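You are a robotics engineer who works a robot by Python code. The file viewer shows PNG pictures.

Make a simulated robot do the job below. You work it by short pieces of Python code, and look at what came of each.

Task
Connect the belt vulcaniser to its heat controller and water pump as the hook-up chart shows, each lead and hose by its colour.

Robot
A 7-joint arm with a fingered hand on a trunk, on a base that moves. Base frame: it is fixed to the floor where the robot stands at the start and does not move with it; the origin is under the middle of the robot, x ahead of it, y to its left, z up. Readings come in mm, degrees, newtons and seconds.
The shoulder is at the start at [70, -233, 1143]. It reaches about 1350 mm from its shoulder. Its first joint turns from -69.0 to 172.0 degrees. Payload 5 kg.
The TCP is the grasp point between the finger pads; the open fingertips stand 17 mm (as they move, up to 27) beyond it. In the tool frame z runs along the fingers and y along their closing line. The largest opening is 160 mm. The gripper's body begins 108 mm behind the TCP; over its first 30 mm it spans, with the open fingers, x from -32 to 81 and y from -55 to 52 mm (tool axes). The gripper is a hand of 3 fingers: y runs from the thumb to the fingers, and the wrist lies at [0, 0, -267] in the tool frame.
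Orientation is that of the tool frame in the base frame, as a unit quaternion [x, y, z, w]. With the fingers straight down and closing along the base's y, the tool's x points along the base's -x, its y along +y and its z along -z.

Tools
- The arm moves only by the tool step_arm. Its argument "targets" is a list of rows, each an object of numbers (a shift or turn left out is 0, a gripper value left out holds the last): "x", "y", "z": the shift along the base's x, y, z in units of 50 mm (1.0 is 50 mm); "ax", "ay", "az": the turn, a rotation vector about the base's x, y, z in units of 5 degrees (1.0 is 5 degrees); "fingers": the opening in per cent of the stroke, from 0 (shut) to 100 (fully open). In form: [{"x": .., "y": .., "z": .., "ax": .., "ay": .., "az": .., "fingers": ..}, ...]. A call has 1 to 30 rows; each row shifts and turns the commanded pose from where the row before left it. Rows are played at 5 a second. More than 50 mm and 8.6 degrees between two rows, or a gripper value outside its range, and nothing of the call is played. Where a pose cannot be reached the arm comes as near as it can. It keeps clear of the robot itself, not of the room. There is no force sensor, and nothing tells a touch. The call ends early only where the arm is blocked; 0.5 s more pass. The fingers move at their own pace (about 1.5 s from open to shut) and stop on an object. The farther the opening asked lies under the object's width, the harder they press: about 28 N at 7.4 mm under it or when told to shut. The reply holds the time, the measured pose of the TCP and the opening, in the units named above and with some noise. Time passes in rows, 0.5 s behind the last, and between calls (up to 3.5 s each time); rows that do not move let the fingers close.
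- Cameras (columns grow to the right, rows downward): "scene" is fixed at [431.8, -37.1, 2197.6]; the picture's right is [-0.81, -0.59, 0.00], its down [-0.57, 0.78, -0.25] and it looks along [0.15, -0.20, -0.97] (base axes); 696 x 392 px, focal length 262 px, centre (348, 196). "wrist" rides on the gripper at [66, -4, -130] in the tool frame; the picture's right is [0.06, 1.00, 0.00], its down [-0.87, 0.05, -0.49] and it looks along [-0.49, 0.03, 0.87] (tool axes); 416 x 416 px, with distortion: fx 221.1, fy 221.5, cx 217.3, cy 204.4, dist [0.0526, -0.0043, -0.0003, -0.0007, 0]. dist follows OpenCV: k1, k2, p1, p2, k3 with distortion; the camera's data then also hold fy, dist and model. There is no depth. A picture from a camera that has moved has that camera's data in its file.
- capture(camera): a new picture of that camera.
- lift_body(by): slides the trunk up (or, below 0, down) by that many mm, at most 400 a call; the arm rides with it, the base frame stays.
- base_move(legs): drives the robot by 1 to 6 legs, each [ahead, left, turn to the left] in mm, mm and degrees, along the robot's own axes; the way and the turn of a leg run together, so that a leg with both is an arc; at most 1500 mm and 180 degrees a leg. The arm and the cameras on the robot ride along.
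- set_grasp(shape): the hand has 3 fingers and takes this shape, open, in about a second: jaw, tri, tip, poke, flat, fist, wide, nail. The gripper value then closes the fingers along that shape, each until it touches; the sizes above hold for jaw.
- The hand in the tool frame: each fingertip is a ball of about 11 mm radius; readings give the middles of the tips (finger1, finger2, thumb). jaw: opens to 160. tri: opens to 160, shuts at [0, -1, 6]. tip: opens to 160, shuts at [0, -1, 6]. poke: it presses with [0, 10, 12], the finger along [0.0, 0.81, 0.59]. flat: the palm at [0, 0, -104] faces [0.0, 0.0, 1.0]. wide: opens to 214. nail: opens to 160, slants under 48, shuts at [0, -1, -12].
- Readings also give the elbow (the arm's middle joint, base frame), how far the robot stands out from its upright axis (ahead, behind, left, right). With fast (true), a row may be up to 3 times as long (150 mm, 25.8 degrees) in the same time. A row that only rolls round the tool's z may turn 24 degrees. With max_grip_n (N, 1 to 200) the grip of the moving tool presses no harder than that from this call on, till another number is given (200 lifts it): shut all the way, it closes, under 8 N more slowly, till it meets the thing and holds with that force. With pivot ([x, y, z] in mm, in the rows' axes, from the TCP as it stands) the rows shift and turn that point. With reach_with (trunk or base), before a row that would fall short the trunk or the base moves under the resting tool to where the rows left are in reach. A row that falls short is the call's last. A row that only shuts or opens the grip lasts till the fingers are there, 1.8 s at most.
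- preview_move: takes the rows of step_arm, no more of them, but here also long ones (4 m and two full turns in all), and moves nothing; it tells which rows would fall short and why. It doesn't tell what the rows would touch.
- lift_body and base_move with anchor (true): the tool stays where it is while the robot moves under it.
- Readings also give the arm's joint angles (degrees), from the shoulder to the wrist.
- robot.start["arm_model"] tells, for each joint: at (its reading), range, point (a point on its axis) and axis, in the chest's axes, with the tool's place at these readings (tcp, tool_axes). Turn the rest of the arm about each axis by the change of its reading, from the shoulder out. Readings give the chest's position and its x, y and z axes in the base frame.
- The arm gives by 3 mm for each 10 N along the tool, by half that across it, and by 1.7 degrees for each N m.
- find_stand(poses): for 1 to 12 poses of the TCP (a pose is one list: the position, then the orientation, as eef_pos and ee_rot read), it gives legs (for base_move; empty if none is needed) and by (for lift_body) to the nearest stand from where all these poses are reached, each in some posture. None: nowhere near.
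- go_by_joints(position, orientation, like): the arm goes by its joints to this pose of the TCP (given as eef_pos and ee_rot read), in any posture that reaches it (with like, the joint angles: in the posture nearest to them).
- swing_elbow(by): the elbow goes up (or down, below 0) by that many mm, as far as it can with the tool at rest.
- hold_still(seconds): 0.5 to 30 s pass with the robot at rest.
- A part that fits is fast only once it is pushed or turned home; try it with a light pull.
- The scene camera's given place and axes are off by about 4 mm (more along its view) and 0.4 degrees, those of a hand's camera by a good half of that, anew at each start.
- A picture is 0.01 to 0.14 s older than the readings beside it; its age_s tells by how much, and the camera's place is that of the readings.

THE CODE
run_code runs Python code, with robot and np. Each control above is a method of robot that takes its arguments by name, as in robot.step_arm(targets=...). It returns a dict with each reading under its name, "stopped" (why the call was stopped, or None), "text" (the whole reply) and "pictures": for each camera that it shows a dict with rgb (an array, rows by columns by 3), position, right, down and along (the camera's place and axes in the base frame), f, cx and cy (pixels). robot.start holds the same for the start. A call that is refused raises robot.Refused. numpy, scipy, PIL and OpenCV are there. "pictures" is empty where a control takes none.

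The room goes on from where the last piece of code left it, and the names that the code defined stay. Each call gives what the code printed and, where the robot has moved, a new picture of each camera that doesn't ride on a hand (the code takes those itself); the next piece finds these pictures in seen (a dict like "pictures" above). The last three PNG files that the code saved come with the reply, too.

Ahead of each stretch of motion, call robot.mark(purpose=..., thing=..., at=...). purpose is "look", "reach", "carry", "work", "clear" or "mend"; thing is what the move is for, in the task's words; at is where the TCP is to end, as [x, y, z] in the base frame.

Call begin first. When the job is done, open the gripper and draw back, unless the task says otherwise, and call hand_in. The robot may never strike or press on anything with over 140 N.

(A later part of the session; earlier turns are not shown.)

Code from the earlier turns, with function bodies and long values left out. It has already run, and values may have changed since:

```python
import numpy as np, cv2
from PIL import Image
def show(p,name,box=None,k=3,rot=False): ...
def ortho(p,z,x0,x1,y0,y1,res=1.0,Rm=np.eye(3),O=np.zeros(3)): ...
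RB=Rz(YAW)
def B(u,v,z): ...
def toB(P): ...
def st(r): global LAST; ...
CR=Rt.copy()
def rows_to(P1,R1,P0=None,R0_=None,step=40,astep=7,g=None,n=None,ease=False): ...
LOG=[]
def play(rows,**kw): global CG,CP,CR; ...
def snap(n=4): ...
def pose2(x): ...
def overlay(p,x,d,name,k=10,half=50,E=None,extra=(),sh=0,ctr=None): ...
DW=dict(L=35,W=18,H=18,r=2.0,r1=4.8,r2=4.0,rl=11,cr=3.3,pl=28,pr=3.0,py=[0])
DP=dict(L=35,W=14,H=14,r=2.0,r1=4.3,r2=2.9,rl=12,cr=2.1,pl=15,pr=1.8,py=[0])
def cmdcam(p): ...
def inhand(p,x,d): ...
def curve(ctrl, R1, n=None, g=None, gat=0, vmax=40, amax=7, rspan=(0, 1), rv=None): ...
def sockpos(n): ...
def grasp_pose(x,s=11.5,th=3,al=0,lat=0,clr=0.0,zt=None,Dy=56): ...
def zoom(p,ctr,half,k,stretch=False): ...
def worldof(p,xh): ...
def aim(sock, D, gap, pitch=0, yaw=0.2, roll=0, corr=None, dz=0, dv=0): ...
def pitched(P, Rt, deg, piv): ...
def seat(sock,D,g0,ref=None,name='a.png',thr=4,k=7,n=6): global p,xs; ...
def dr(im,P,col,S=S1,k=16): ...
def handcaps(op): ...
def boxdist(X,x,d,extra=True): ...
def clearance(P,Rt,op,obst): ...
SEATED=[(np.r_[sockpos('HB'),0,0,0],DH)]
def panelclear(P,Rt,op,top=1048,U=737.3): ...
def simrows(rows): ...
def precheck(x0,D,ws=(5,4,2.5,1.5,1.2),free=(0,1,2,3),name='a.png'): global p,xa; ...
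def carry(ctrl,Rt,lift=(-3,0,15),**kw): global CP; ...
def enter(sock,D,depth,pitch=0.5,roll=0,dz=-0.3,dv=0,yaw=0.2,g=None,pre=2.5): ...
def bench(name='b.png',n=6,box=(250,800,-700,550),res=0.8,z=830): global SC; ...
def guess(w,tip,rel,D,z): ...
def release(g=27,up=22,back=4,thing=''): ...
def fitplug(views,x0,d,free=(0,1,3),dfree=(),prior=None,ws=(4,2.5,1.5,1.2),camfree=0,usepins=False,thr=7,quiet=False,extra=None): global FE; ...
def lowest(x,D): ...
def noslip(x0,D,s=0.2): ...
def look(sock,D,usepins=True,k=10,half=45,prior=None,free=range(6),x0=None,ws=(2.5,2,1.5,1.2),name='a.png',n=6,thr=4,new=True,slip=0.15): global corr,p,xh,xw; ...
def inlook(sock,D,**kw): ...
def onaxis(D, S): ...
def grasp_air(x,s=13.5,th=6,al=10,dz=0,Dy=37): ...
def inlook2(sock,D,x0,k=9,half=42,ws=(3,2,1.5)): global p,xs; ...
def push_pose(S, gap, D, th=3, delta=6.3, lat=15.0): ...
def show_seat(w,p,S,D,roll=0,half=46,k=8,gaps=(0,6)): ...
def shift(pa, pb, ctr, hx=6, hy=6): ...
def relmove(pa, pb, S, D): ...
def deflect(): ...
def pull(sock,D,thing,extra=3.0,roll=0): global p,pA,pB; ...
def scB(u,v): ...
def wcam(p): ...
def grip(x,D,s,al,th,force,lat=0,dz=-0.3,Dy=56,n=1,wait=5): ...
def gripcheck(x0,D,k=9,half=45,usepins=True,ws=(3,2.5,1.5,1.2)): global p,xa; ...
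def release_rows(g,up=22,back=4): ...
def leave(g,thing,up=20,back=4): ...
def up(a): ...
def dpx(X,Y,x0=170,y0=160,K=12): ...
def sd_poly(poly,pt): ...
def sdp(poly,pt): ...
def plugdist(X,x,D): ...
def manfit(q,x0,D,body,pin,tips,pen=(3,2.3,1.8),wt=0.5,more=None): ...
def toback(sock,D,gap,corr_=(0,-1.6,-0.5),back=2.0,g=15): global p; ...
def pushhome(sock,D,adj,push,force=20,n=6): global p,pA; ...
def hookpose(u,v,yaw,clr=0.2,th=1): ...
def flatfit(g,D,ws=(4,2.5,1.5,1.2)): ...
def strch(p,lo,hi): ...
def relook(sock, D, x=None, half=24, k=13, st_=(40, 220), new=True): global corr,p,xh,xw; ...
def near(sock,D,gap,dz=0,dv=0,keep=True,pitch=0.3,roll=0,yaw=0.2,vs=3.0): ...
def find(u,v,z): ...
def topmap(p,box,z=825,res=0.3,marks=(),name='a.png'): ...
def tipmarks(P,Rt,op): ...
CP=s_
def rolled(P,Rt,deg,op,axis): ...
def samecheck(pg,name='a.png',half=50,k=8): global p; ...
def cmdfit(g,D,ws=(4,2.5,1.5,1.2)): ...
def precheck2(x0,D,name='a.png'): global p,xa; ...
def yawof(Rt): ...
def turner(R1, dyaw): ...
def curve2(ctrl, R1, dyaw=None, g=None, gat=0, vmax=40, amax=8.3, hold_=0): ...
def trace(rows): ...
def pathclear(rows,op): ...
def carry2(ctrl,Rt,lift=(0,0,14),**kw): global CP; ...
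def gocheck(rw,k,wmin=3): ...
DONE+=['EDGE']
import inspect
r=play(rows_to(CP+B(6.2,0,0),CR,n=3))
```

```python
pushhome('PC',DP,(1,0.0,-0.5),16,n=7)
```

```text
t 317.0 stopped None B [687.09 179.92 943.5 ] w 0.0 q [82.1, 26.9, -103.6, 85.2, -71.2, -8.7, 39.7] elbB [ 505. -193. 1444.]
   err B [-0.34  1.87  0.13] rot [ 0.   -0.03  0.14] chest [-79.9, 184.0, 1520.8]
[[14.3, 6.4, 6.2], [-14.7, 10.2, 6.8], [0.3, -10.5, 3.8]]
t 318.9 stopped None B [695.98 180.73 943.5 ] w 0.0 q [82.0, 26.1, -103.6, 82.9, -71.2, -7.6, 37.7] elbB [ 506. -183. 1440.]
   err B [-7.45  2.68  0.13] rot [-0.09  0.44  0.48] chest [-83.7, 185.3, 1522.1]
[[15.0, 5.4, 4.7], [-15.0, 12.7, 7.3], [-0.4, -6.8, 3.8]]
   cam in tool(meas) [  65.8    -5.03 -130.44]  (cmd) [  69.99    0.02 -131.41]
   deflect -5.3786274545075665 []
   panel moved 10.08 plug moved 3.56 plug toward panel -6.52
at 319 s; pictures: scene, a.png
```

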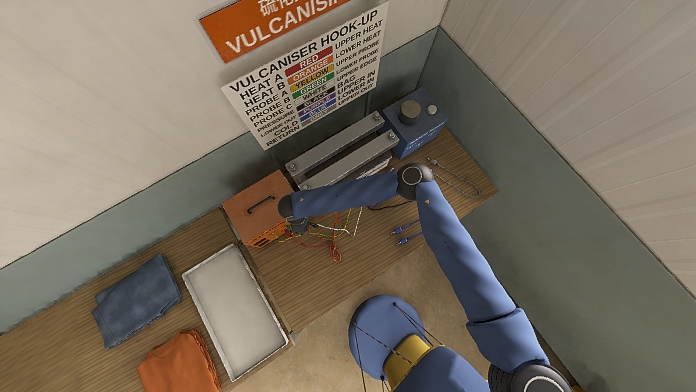

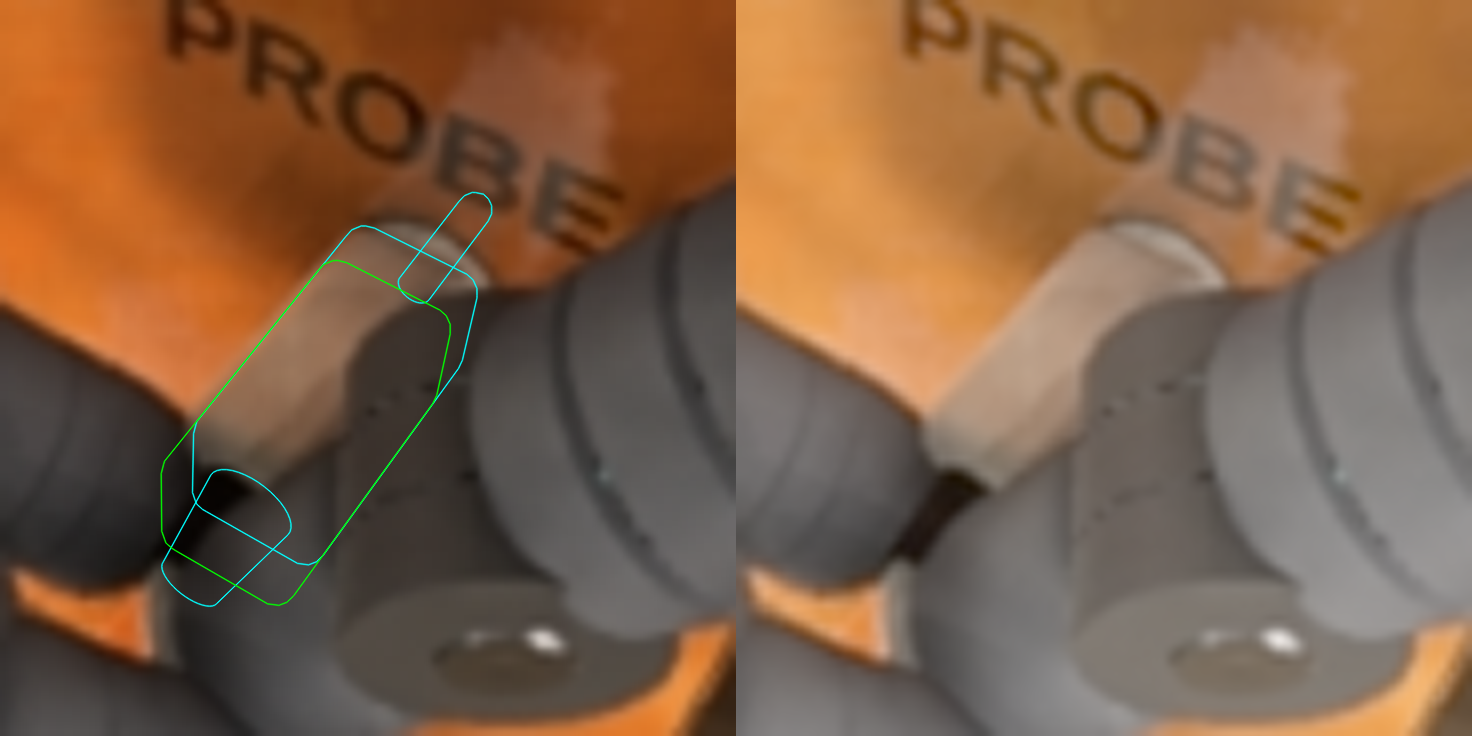

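```python
pull('PC',DP,'white lead at PROBE C',extra=4.5)
```

```text
t 320.2 stopped None B [694.42 179.49 944.9 ] w 0.0 q [82.0, 26.6, -103.4, 84.2, -71.3, -8.5, 38.9] elbB [ 506. -186. 1441.]
   err B [0.87 1.44 1.53] rot [0.06 0.13 0.15] chest [-78.7, 183.7, 1522.6]
   cam in tool(meas) [  66.72   -2.29 -129.17]  (cmd) [  65.01   -1.92 -130.73]
   panel moved 1.31 plug moved 2.0 plug toward panel 0.69
   deflection now 1.0
at 320 s; pictures: scene, a.png
```

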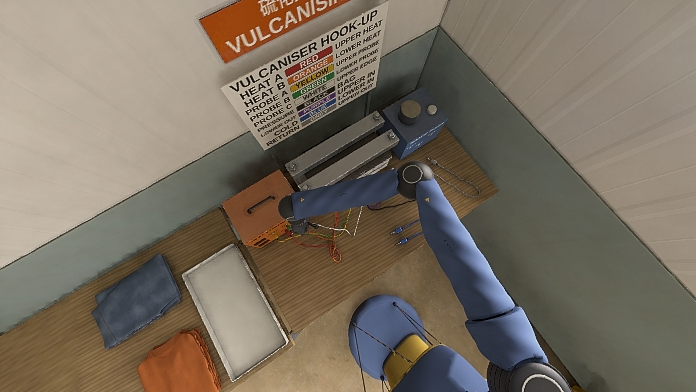

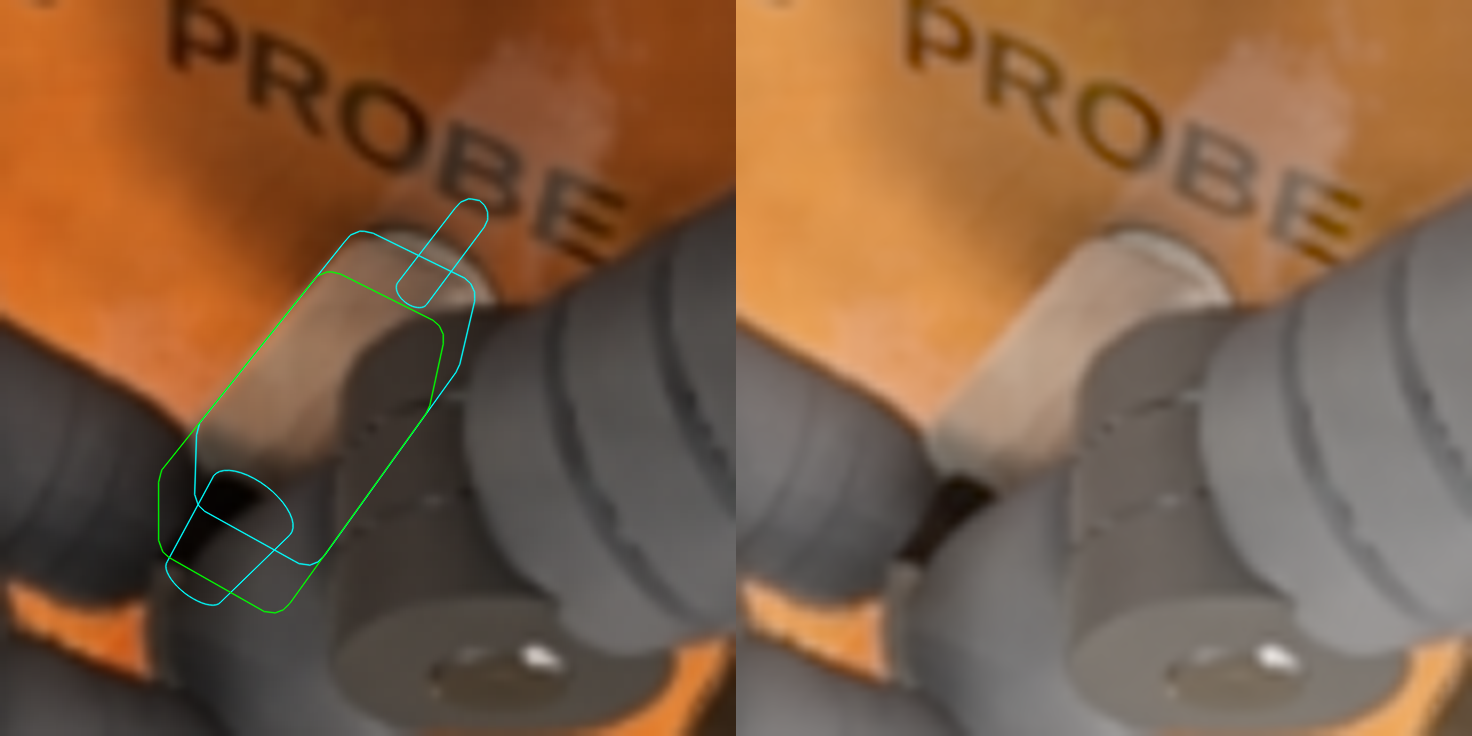

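```python
pull('PC',DP,'white lead at PROBE C',extra=2.5)
```

```text
t 321.0 stopped None B [691.8  180.74 945.3 ] w 0.0 q [82.0, 26.8, -103.3, 84.6, -71.3, -8.8, 39.2] elbB [ 503. -190. 1441.]
   err B [0.75 2.7  1.93] rot [ 0.   -0.03  0.14] chest [-78.4, 183.8, 1522.6]
   cam in tool(meas) [  65.25   -5.67 -128.85]  (cmd) [  63.24   -3.89 -130.7 ]
   panel moved 0.86 plug moved 1.24 plug toward panel 0.38
   deflection now 2.0
at 321 s; pictures: scene, a.png
```

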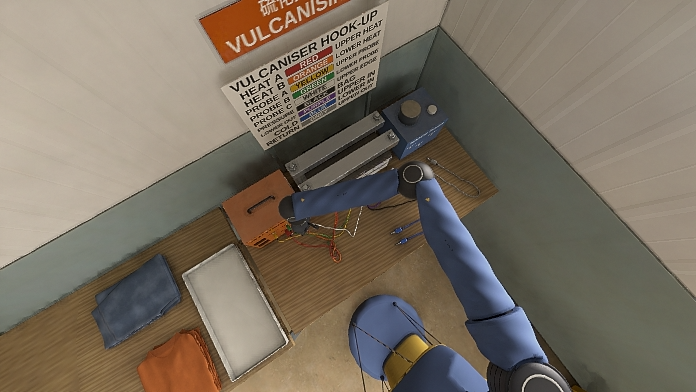

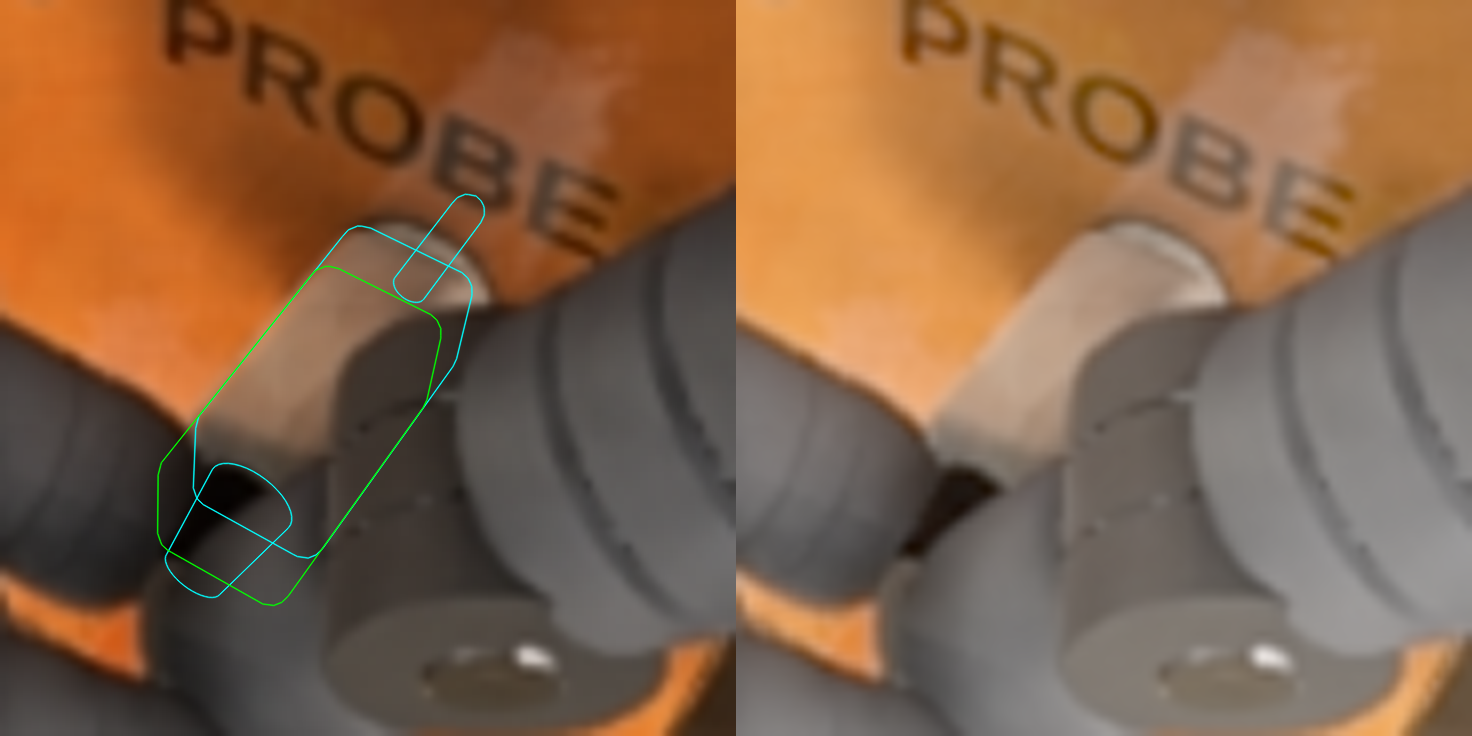

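```python
DONE+=['PC'];SEATED.append((np.r_[sockpos('PC'),0,0,0],DP))
leave(15,'white lead at PROBE C',up=28,back=6)
p=snap(6);show(p,'a.png',k=2,rot=True)
bench('b.png',n=10,box=(250,800,-760,350),res=0.65)
```

```text
t 323.0 stopped None B [684.48 180.32 973.1 ] w 23.9 q [83.4, 27.5, -102.3, 87.1, -73.3, -8.2, 40.9] elbB [ 506. -198. 1456.]
   err B [-0.57  2.27  1.73] rot [0.06 0.13 0.15] chest [-79.1, 184.5, 1520.9]
   cam in tool(meas) [  65.02   -3.15 -129.47]  (cmd) [  64.15   -1.37 -131.31]
at 323 s; pictures: scene, a.png, b.png
```

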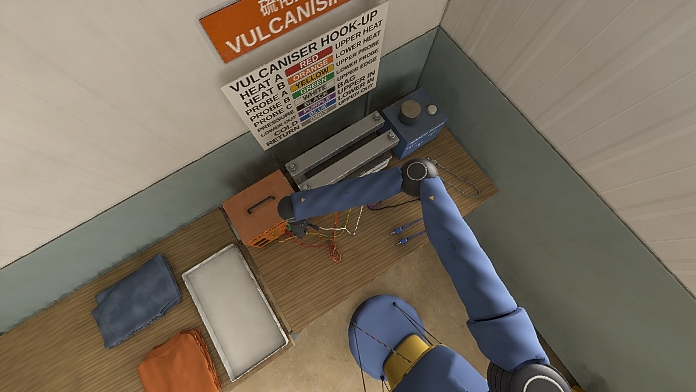

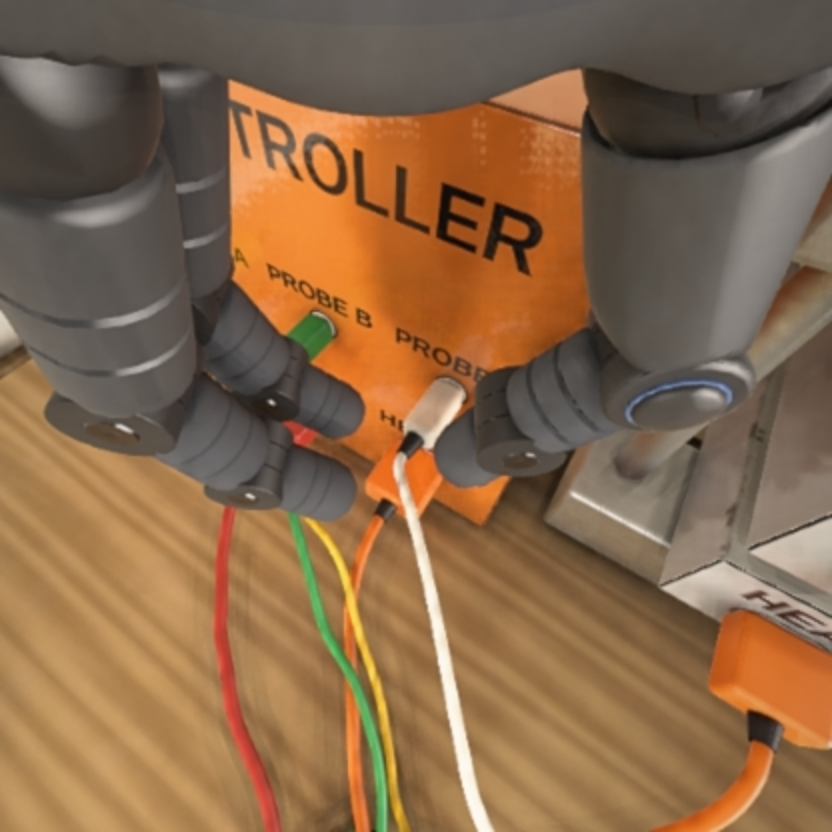

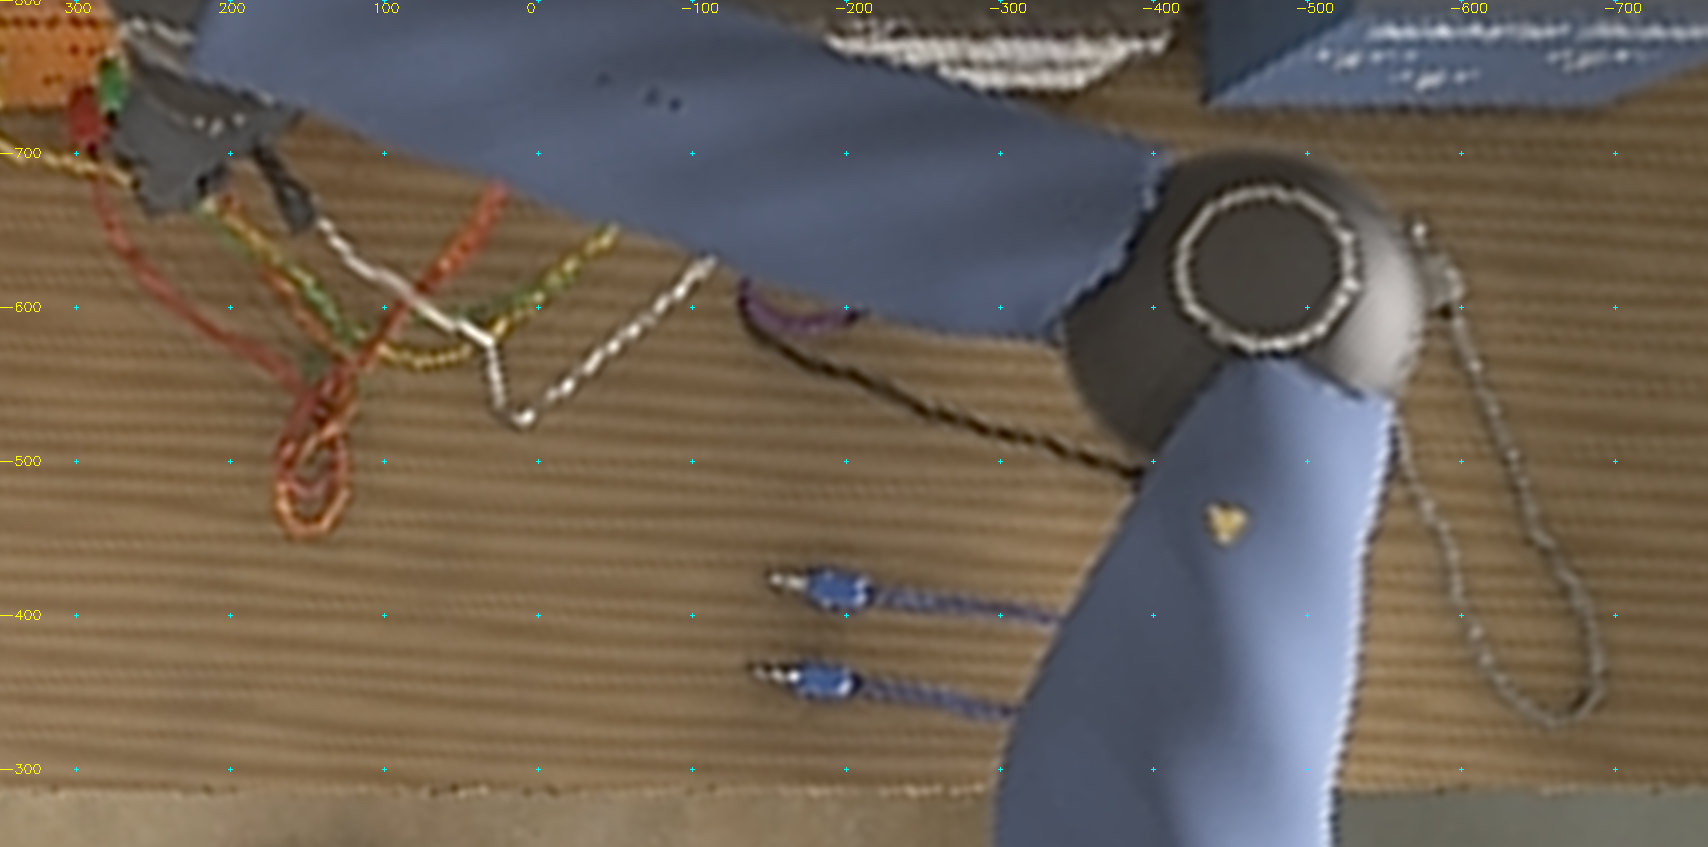

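```python
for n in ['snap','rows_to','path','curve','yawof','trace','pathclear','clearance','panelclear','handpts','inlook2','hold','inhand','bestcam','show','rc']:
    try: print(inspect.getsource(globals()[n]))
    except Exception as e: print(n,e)
q=dict(robot.start['pictures']['scene']);q['rgb']=(255*(q['rgb']/255)**0.75).astype(np.uint8)
u0,u1,v0,v1=250,800,-760,0;res=0.5
o=ortho(q,830,u0,u1,v0,v1,res,RB).copy()
for u in range(300,801,100):
    y=int((u1-u)/res);cv2.putText(o,str(u),(14,y+4),0,0.45,(255,255,0),1)
    for v in range(-700,1,100): cv2.drawMarker(o,(int((v1-v)/res),y),(0,255,255),cv2.MARKER_CROSS,5)
for v in range(-700,1,100): cv2.putText(o,str(v),(int((v1-v)/res)-12,12),0,0.45,(255,255,0),1)
Image.fromarray(o).save('b.png')
print([ (i,toB(l['cp']).round(0).tolist(),round(yawof(l['cr']))) for i,l in enumerate(LOG) if toB(l['cp'])[1]<-90])
```

```text
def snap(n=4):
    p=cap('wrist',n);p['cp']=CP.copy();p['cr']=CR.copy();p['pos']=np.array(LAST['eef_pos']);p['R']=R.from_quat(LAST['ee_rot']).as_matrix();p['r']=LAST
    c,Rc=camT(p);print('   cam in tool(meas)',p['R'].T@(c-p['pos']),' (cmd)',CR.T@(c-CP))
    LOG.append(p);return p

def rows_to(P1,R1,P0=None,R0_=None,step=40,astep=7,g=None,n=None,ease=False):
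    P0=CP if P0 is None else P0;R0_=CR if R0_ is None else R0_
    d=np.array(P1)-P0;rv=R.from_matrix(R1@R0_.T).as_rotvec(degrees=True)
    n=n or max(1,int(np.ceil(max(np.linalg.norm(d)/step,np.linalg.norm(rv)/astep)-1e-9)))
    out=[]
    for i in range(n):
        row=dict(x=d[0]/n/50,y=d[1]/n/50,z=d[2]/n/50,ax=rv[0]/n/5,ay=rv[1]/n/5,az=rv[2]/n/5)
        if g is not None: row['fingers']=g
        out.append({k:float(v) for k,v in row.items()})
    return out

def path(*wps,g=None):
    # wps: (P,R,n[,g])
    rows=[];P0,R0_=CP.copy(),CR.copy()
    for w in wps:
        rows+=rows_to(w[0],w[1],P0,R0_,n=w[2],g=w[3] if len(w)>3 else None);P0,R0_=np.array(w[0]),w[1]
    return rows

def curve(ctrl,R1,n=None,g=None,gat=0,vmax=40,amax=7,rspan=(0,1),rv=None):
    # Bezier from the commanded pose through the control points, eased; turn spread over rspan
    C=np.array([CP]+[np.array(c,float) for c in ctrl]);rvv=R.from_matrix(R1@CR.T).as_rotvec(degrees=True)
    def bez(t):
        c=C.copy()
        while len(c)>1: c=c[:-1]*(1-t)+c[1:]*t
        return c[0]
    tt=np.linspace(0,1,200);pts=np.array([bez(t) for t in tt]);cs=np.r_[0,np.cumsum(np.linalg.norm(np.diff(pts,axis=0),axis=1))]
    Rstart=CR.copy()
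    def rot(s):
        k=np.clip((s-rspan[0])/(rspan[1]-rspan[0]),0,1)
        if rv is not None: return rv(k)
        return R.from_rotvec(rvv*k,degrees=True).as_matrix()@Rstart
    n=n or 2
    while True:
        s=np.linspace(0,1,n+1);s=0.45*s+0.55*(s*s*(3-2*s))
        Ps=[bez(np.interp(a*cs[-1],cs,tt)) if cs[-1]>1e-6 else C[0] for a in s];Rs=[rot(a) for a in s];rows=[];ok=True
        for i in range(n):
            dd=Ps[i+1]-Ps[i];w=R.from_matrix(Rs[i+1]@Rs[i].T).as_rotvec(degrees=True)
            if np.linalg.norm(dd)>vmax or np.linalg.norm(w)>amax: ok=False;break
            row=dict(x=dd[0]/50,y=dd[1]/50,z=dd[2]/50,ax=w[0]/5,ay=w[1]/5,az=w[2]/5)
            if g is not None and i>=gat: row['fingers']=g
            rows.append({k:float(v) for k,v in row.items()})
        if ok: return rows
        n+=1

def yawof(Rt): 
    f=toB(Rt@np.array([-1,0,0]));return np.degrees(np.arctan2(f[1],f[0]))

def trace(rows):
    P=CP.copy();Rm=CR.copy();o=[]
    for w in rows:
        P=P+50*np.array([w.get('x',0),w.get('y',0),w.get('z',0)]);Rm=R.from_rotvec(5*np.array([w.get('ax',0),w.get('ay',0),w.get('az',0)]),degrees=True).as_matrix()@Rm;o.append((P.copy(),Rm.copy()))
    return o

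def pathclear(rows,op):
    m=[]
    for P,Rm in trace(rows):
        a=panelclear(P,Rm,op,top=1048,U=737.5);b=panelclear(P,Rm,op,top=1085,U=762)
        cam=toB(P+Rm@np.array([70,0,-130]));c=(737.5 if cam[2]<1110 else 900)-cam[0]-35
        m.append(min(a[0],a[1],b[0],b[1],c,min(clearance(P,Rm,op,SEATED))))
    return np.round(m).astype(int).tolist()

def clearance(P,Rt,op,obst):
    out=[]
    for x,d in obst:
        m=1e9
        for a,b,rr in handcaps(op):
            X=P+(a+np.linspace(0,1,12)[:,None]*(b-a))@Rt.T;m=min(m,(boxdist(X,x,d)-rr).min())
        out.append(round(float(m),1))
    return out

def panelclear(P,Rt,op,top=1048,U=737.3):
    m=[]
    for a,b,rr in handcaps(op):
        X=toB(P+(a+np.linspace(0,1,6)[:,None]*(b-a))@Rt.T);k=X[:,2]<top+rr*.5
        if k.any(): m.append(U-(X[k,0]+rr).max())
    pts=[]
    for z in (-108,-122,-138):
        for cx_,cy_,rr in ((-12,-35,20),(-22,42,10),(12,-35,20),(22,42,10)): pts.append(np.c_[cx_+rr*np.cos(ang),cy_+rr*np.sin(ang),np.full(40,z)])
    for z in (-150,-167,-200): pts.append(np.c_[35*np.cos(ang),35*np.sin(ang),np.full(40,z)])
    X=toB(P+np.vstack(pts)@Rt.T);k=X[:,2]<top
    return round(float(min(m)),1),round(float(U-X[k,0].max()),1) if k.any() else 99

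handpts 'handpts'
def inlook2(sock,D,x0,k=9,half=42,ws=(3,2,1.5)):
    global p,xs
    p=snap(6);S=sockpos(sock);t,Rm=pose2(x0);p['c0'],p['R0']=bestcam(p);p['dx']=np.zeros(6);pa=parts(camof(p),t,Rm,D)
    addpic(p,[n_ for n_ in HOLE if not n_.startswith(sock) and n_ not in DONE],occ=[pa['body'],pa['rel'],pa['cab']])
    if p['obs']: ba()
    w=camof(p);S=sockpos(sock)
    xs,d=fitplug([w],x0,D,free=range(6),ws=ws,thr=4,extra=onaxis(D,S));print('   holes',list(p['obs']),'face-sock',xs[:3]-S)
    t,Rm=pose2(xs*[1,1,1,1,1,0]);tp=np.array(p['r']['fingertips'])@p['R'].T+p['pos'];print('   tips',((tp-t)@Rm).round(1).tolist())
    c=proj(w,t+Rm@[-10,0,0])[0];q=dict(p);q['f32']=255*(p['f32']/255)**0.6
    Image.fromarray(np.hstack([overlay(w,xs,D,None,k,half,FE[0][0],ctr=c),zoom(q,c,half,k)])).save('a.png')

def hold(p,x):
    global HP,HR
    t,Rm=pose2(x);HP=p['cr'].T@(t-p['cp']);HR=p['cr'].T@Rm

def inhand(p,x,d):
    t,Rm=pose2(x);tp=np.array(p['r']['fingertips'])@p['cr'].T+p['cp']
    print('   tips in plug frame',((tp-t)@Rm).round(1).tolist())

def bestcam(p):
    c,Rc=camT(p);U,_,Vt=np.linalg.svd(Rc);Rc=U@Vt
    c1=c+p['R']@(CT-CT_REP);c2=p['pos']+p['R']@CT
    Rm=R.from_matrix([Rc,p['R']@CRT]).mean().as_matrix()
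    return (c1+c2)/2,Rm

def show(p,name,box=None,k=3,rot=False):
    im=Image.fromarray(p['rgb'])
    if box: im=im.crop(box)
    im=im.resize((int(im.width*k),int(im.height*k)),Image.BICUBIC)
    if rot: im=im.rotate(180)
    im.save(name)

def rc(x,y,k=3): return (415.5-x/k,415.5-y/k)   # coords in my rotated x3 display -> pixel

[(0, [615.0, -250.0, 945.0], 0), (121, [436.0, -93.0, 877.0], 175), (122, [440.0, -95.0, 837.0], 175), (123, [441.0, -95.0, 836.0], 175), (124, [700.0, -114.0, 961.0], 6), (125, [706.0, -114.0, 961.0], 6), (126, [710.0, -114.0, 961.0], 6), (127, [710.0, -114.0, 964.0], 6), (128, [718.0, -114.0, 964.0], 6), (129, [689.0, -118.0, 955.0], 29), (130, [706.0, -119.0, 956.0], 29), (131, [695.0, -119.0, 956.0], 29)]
at 323 s; pictures: b.png
```

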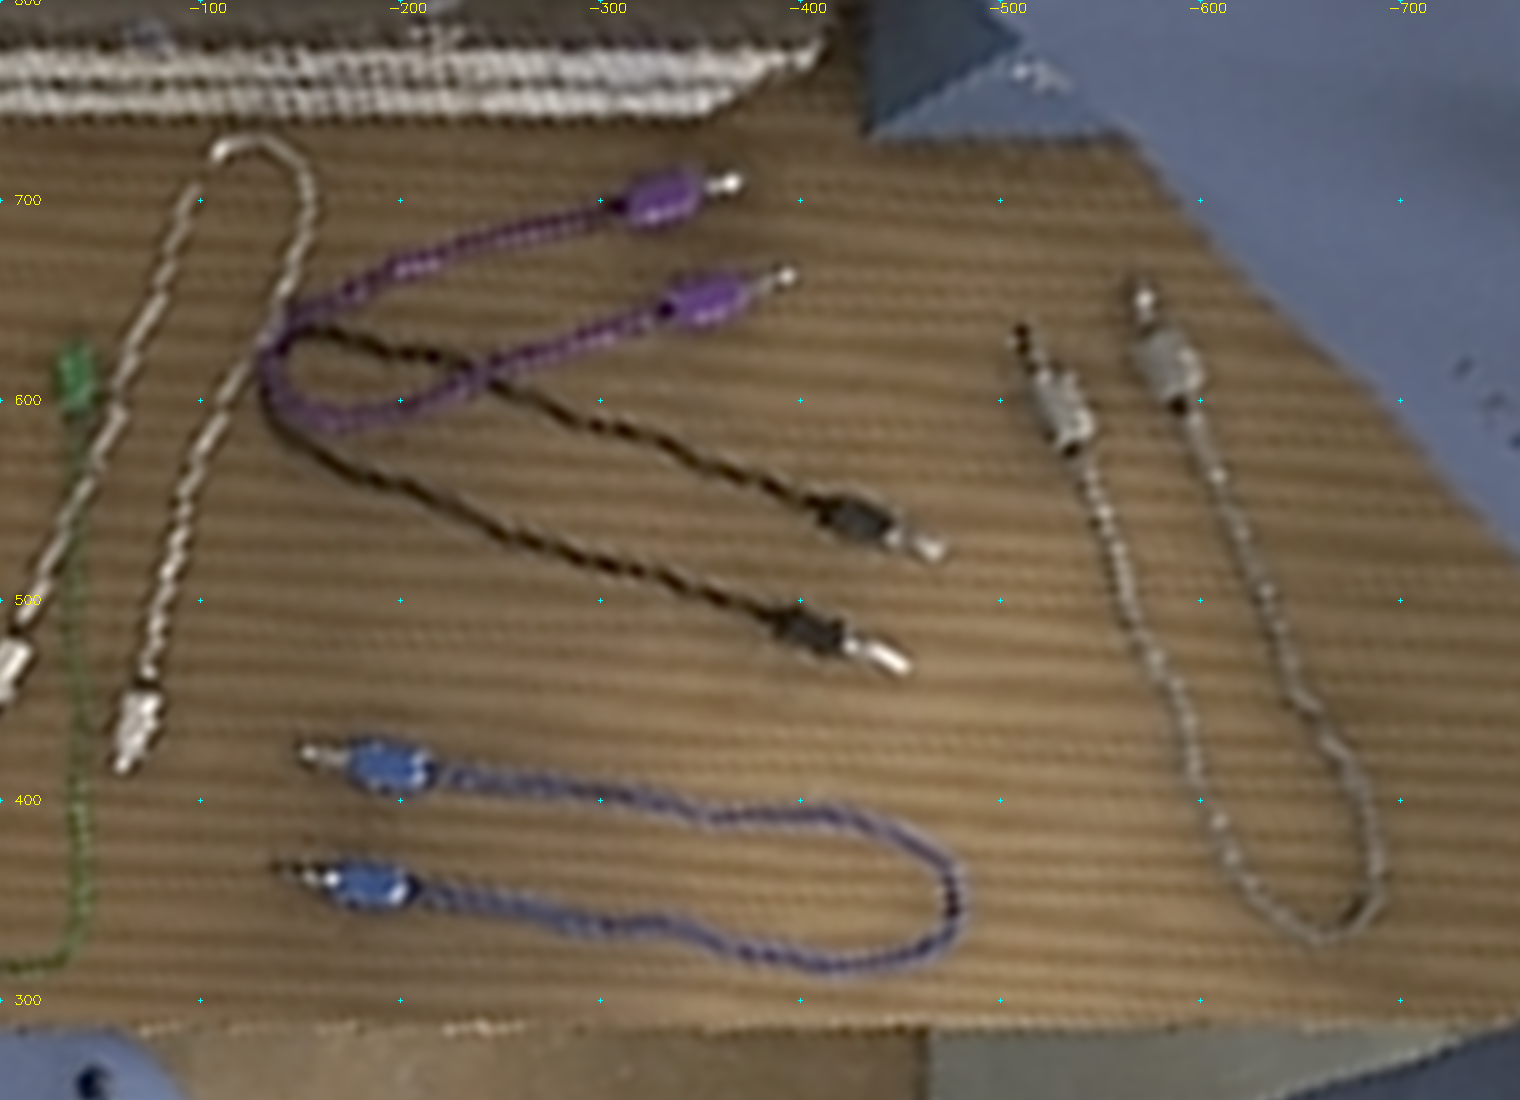

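```python
show(LOG[0],'a.png',k=3,rot=True)
for nm,x in (('A',[658,-381,830.6,-74,0,0]),('B',[706,-358,830.6,-75,0,0])):
    for al in (0,8,15):
        P,Rt=grasp_pose(np.array(x),s=12,al=al,th=3,clr=0,Dy=38)
        ax=pose2(x)[1][:,0]
        print(nm,al,toB(P).round(1),[ (d,panelclear(*rolled(P,Rt,d,27,ax),27,top=1021,U=739)) for d in (-10,0,10,15,20,25)])
```

```text
A 0 [ 650.4 -354.6  839.3] [(-10, (8.1, 10.2)), (0, (18.0, 33.7)), (10, (28.9, 53.4)), (15, (34.5, 63.3)), (20, (40.3, 73.3)), (25, (44.1, 83.1))]
A 8 [ 650.2 -357.5  839.4] [(-10, (9.1, 9.7)), (0, (19.0, 33.1)), (10, (29.8, 52.8)), (15, (35.4, 62.8)), (20, (41.2, 72.8)), (25, (44.4, 82.7))]
A 15 [ 650.  -360.3  839.5] [(-10, (10.8, 9.9)), (0, (20.6, 33.2)), (10, (31.4, 53.0)), (15, (37.0, 63.0)), (20, (42.8, 73.0)), (25, (45.3, 83.0))]
B 0 [ 698.9 -331.5  839.3] [(-10, (-40.4, -38.3)), (0, (-30.5, -14.7)), (10, (-19.6, 5.1)), (15, (-13.9, 15.1)), (20, (-8.2, 25.1)), (25, (-4.3, 35.0))]
B 8 [ 698.6 -334.4  839.4] [(-10, (-39.5, -38.9)), (0, (-29.6, -15.4)), (10, (-18.8, 4.5)), (15, (-13.1, 14.5)), (20, (-7.3, 24.6)), (25, (-4.0, 34.5))]
B 15 [ 698.4 -337.1  839.5] [(-10, (-37.9, -38.7)), (0, (-28.1, -15.3)), (10, (-17.3, 4.5)), (15, (-11.6, 14.6)), (20, (-5.8, 24.7)), (25, (-3.1, 34.7))]
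at 323 s; pictures: a.png
```

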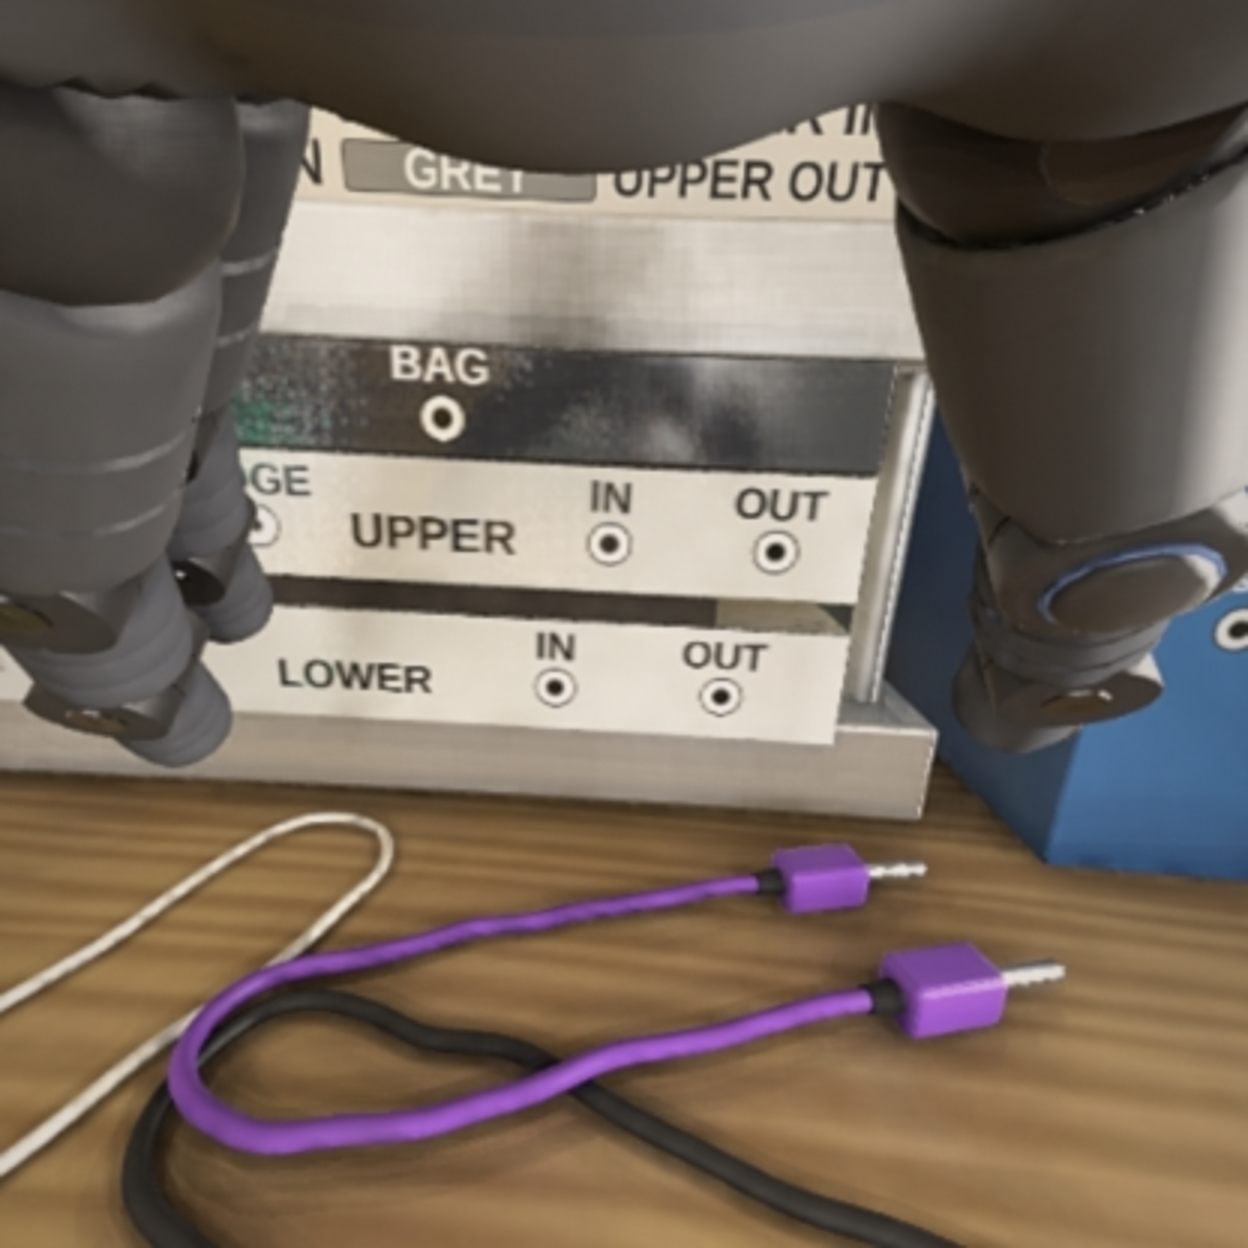

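```python
xA=np.array([658,-381,830.6,-74,0,0.])
Pg,Rg=grasp_pose(xA,s=12,al=8,th=3,clr=0,Dy=38)
Ppre=Pg+[0,0,42]
rw=curve2([B(600,150,1020),B(540,-120,1040),B(600,-380,1040),Ppre+[0,0,70],Ppre],Rg,g=19,vmax=45)
print(len(rw),pathclear(rw,30))
print([toB(P).round(0).tolist() for P,_ in trace(rw)])
pv=robot.preview_move(targets=rw);print(pv['text'])
```

```text
19 [28, 42, 60, 79, 80, 83, 82, 93, 94, 91, 98, 88, 77, 61, 48, 34, 24, 18, 17]
[[671.0, 170.0, 980.0], [655.0, 155.0, 988.0], [640.0, 132.0, 996.0], [626.0, 103.0, 1003.0], [615.0, 69.0, 1009.0], [605.0, 32.0, 1014.0], [598.0, -9.0, 1018.0], [593.0, -51.0, 1020.0], [591.0, -95.0, 1021.0], [590.0, -139.0, 1020.0], [592.0, -182.0, 1017.0], [597.0, -224.0, 1012.0], [604.0, -264.0, 1003.0], [613.0, -300.0, 990.0], [624.0, -329.0, 972.0], [635.0, -348.0, 949.0], [644.0, -356.0, 923.0], [649.0, -358.0, 900.0], [650.0, -358.0, 881.0]]
every row is in reach
fingertips at the last pose, as now bent (base frame): [[503.0, -547.0, 874.0], [505.0, -576.0, 877.0], [457.0, -564.0, 877.0]]
at 323 s; pictures: scene
```

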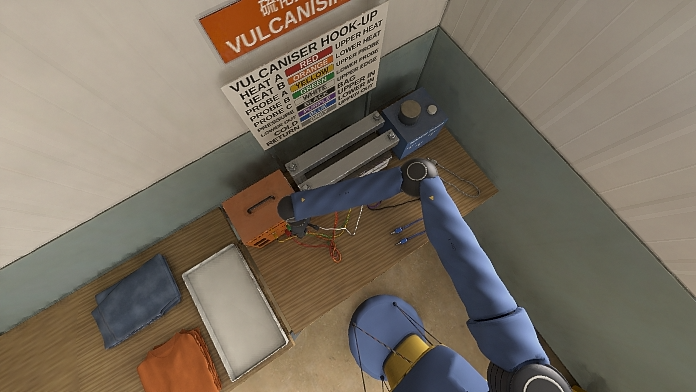

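```python
print(LAST.keys())
for i in (0,60,100,121,124,129,len(LOG)-1):
    l=LOG[i];r_=l.get('r')
    if r_: print(i,toB(l['cp']).round(0),round(yawof(l['cr'])),{k:(toB(np.array(v)).round(0).tolist() if 'elbow' in k else v) for k,v in r_.items() if 'elbow' in k or 'joint' in k})
print(robot.start['arm_model'])
print({k:v for k,v in LAST.items() if 'chest' in k})
```

```text
dict_keys(['stopped', 'text', 'time_s', 'eef_pos', 'ee_rot', 'grip_width', 'shape', 'fingertips', 'joint angles', 'elbow', "joints allow a turn about the tool's z of", 'trunk travel left (down, up)', 'robot x, y, heading', 'stands out', 'chest position', 'chest axes', 'pictures'])
0 [ 615. -250.  945.] 0 {'joint angles': [-8.5, 66.6, -16.5, 117.3, -24.2, -47.3, -0.2], 'elbow': [58.0, -571.0, 1288.0], "joints allow a turn about the tool's z of": [240.0, -180.0]}
60 [646. 356. 865.] 0 {'joint angles': [72.9, 12.2, -98.5, 71.4, -68.9, -11.2, 68.5], 'elbow': [499.0, -51.0, 1357.0], "joints allow a turn about the tool's z of": [110.0, -270.0]}
100 [539. -58. 836.] 28 {'joint angles': [75.7, 50.6, -111.6, 104.8, -59.4, -18.0, 33.8], 'elbow': [402.0, -404.0, 1414.0], "joints allow a turn about the tool's z of": [140.0, -210.0]}
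121 [436. -93. 877.] 175 {'joint angles': [82.5, 56.2, -122.0, 118.1, -57.1, -19.9, -107.3], 'elbow': [374.0, -448.0, 1462.0], "joints allow a turn about the tool's z of": [280.0, -70.0]}
124 [ 700. -114.  961.] 6 {'joint angles': [81.3, 51.8, -101.9, 88.5, -68.5, -2.4, 41.2], 'elbow': [405.0, -410.0, 1472.0], "joints allow a turn about the tool's z of": [130.0, -220.0]}
129 [ 689. -118.  955.] 29 {'joint angles': [84.0, 52.0, -106.6, 93.2, -67.0, -7.6, 22.0], 'elbow': [407.0, -413.0, 1478.0], "joints allow a turn about the tool's z of": [150.0, -200.0]}
143 [685. 178. 971.] 29 {'joint angles': [83.4, 27.5, -102.3, 87.1, -73.3, -8.2, 40.9], 'elbow': [506.0, -198.0, 1456.0], "joints allow a turn about the tool's z of": [130.0, -230.0]}
{'at': [-8.75, 146.87, 24.07, 100.27, -83.1, 55.75, 31.48], 'range': [[-66.0, 170.0], [-23.0, 147.0], [-147.0, 147.0], [2.0, 144.0], [-84.0, 84.0], [-115.0, 115.0], [-172.0, 172.0]], 'point': [[66.9, -140.3, 1.3], [66.9, -228.2, 1.7], [88.0, -319.7, 141.6], [172.5, -520.3, 471.2], [564.7, -354.4, 474.1], [605.6, -421.2, 421.8], [605.8, -421.7, 366.8]], 'axis': [[0.0, -1.0, 0.0044], [-0.9888, 0.0007, 0.1495], [0.1252, -0.543, 0.8304], [-0.3286, 0.767, 0.5511], [0.29, -0.4734, 0.8318], [0.8529, 0.5221, -0.0002], [0.0046, -0.0079, -1.0]], 'slides': [False, False, False, False, False, False, False], 'tcp': [606.8, -423.3, 155.1], 'tool_axes': [[-1.0, 0.0, -0.0046], [0.0, 1.0, -0.0079], [0.0046, -0.0079, -1.0]]}
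{'chest position': [-79.1, 184.5, 1520.9], 'chest axes': [[0.9846, -0.1748, -0.0052], [0.1748, 0.9846, 0.0032], [0.0046, -0.0041, 1.0]]}
at 323 s; pictures: none, as the robot has not moved
```

```python
robot.mark(purpose='reach',thing='purple hose plug',at=Pg.tolist())
r=play(rw)
p=snap(6);show(p,'b.png',k=3,rot=True)
xa=cmdfit(xA,DW);inhand(p,xa,DW);overlay(cmdcam(p),xa,DW,'a.png',8,55,FE[0][0]);print(xa)
```

```text
t 327.2 stopped None B [ 648.42 -353.59  880.2 ] w 29.6 q [77.7, 64.9, -107.4, 85.1, -62.2, -6.0, 97.4] elbB [ 315. -506. 1456.]
   err B [-1.76  3.95 -1.21] rot [-0.12  0.46 -0.37] chest [-82.7, 180.8, 1525.8]
   cam in tool(meas) [  66.17   -4.6  -131.16]  (cmd) [  70.4    -3.08 -130.3 ]
fit [ 661.34 -383.02  831.21  -72.39    0.      0.  ] {} rms 0.2 n 187 sd [0.08 0.12 0.21]
   tips in plug frame [[-44.1, 20.0, 42.6], [-16.6, 24.9, 44.6], [-24.1, -30.0, 45.7]]
[ 661.34 -383.02  831.21  -72.39    0.      0.  ]
at 327 s; pictures: scene, b.png, a.png
```

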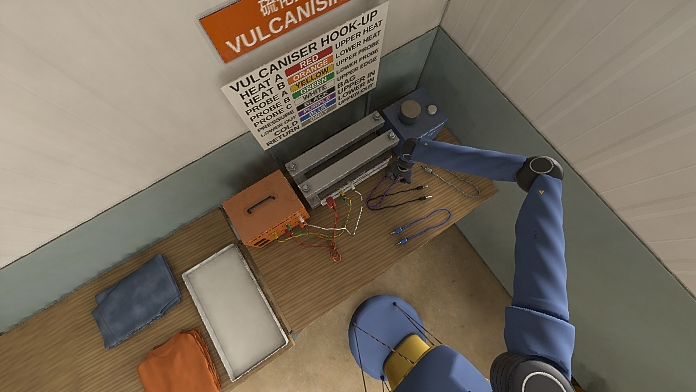

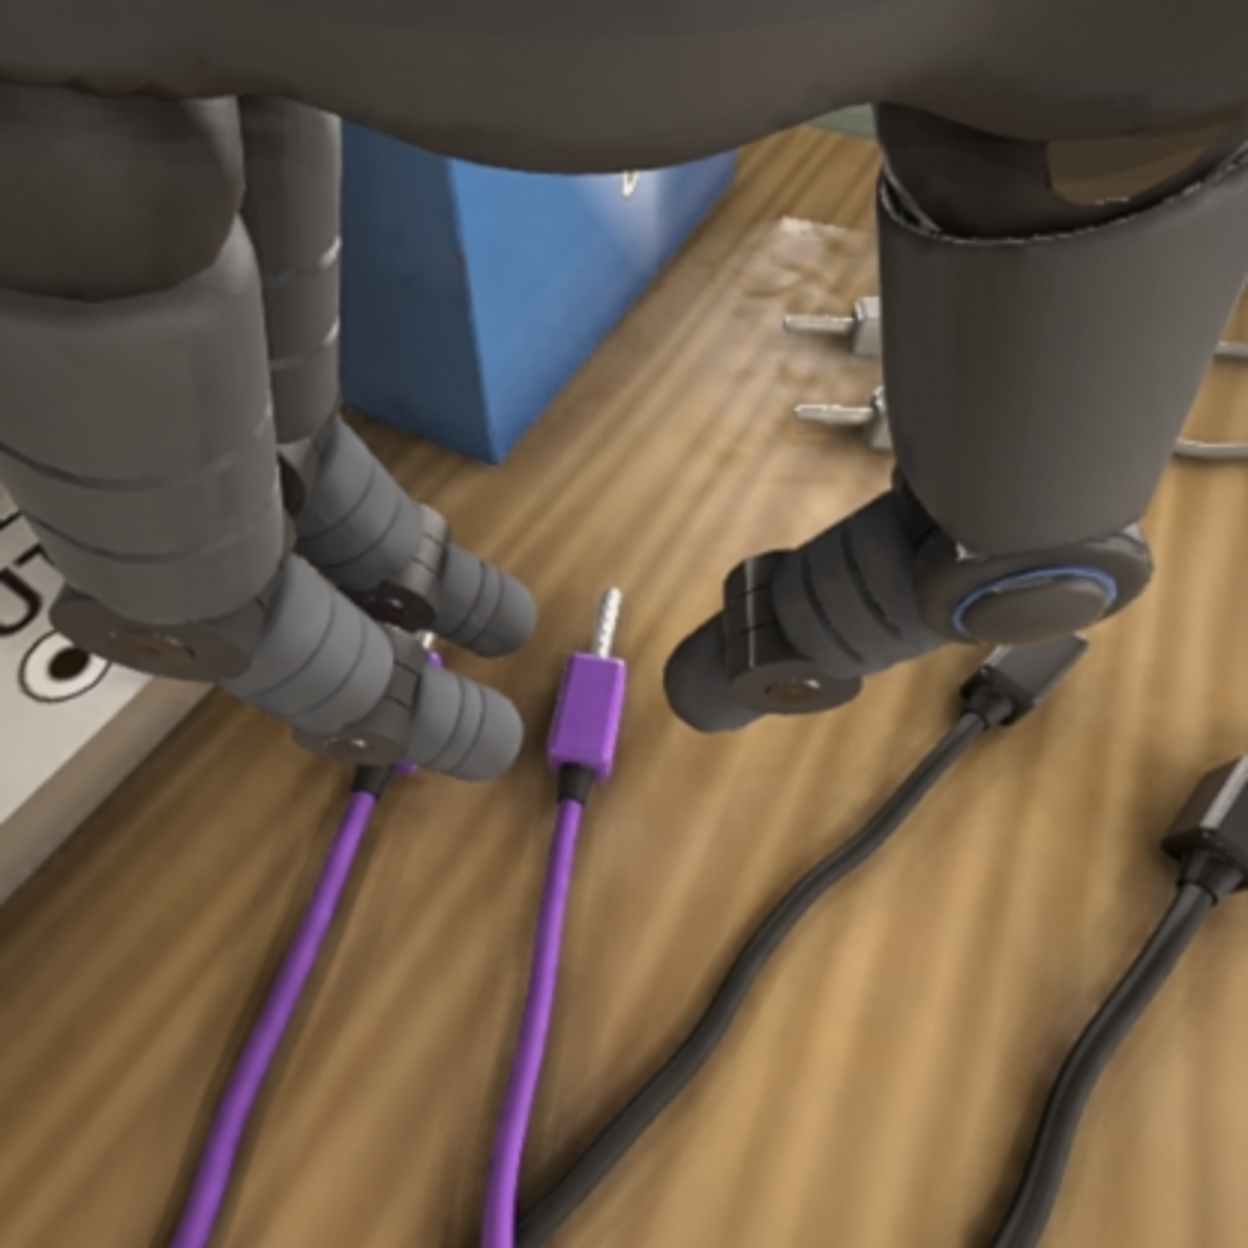

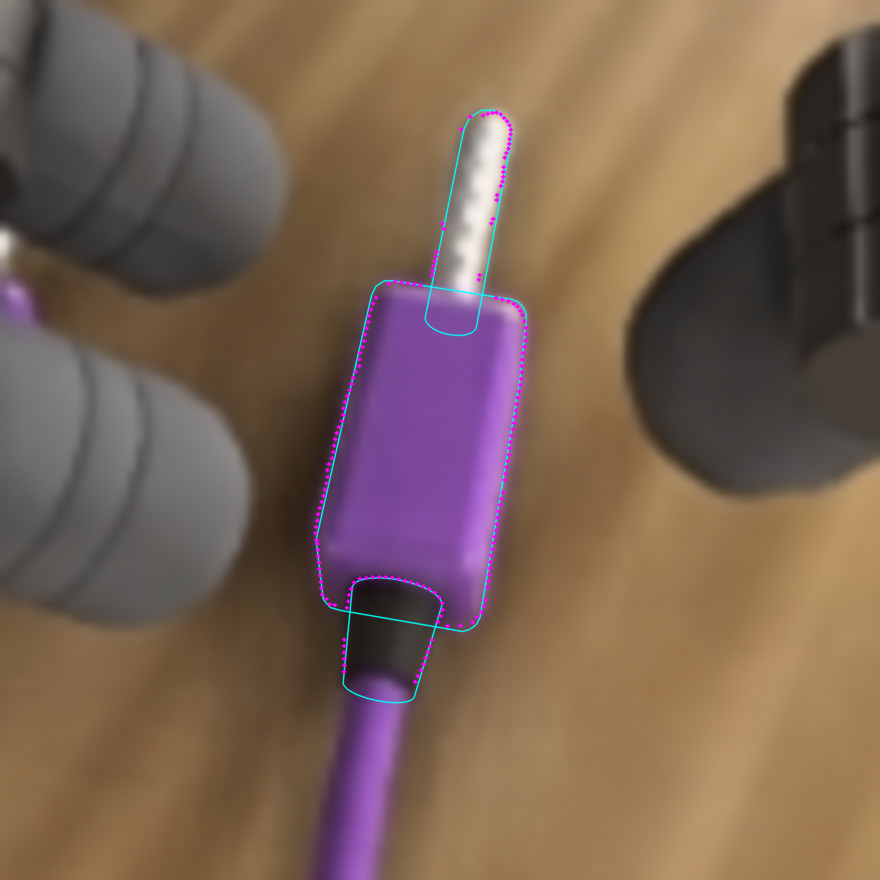

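```python
Pg,Rg=grasp_pose(xa,s=12,al=8,th=3,clr=2.0,Dy=38,lat=-0.5)
rw=curve([Pg+[0,0,25],Pg],Rg,g=15,vmax=14);r=play(rw)
precheck2(xa,DW);print(xa)
```

```text
t 328.4 stopped None B [ 650.85 -357.16  840.1 ] w 24.6 q [76.2, 63.3, -110.1, 82.3, -57.8, -5.1, 94.8] elbB [ 323. -495. 1441.]
   err B [-1.53  2.78 -1.31] rot [ 0.14  0.27 -0.11] chest [-83.8, 181.4, 1520.5]
   cam in tool(meas) [  66.12   -5.64 -131.05]  (cmd) [  68.82   -5.27 -130.2 ]
fit [ 660.97 -381.41  831.17  -72.6     0.      0.  ] {} rms 0.24 n 224 sd [0.06 0.1  0.16]
   tips in plug frame [[-40.5, 18.8, 3.2], [-11.8, 23.1, 4.6], [-18.6, -25.2, 5.2]]
[ 660.97 -381.41  831.17  -72.6     0.      0.  ]
at 328 s; pictures: scene, a.png
```

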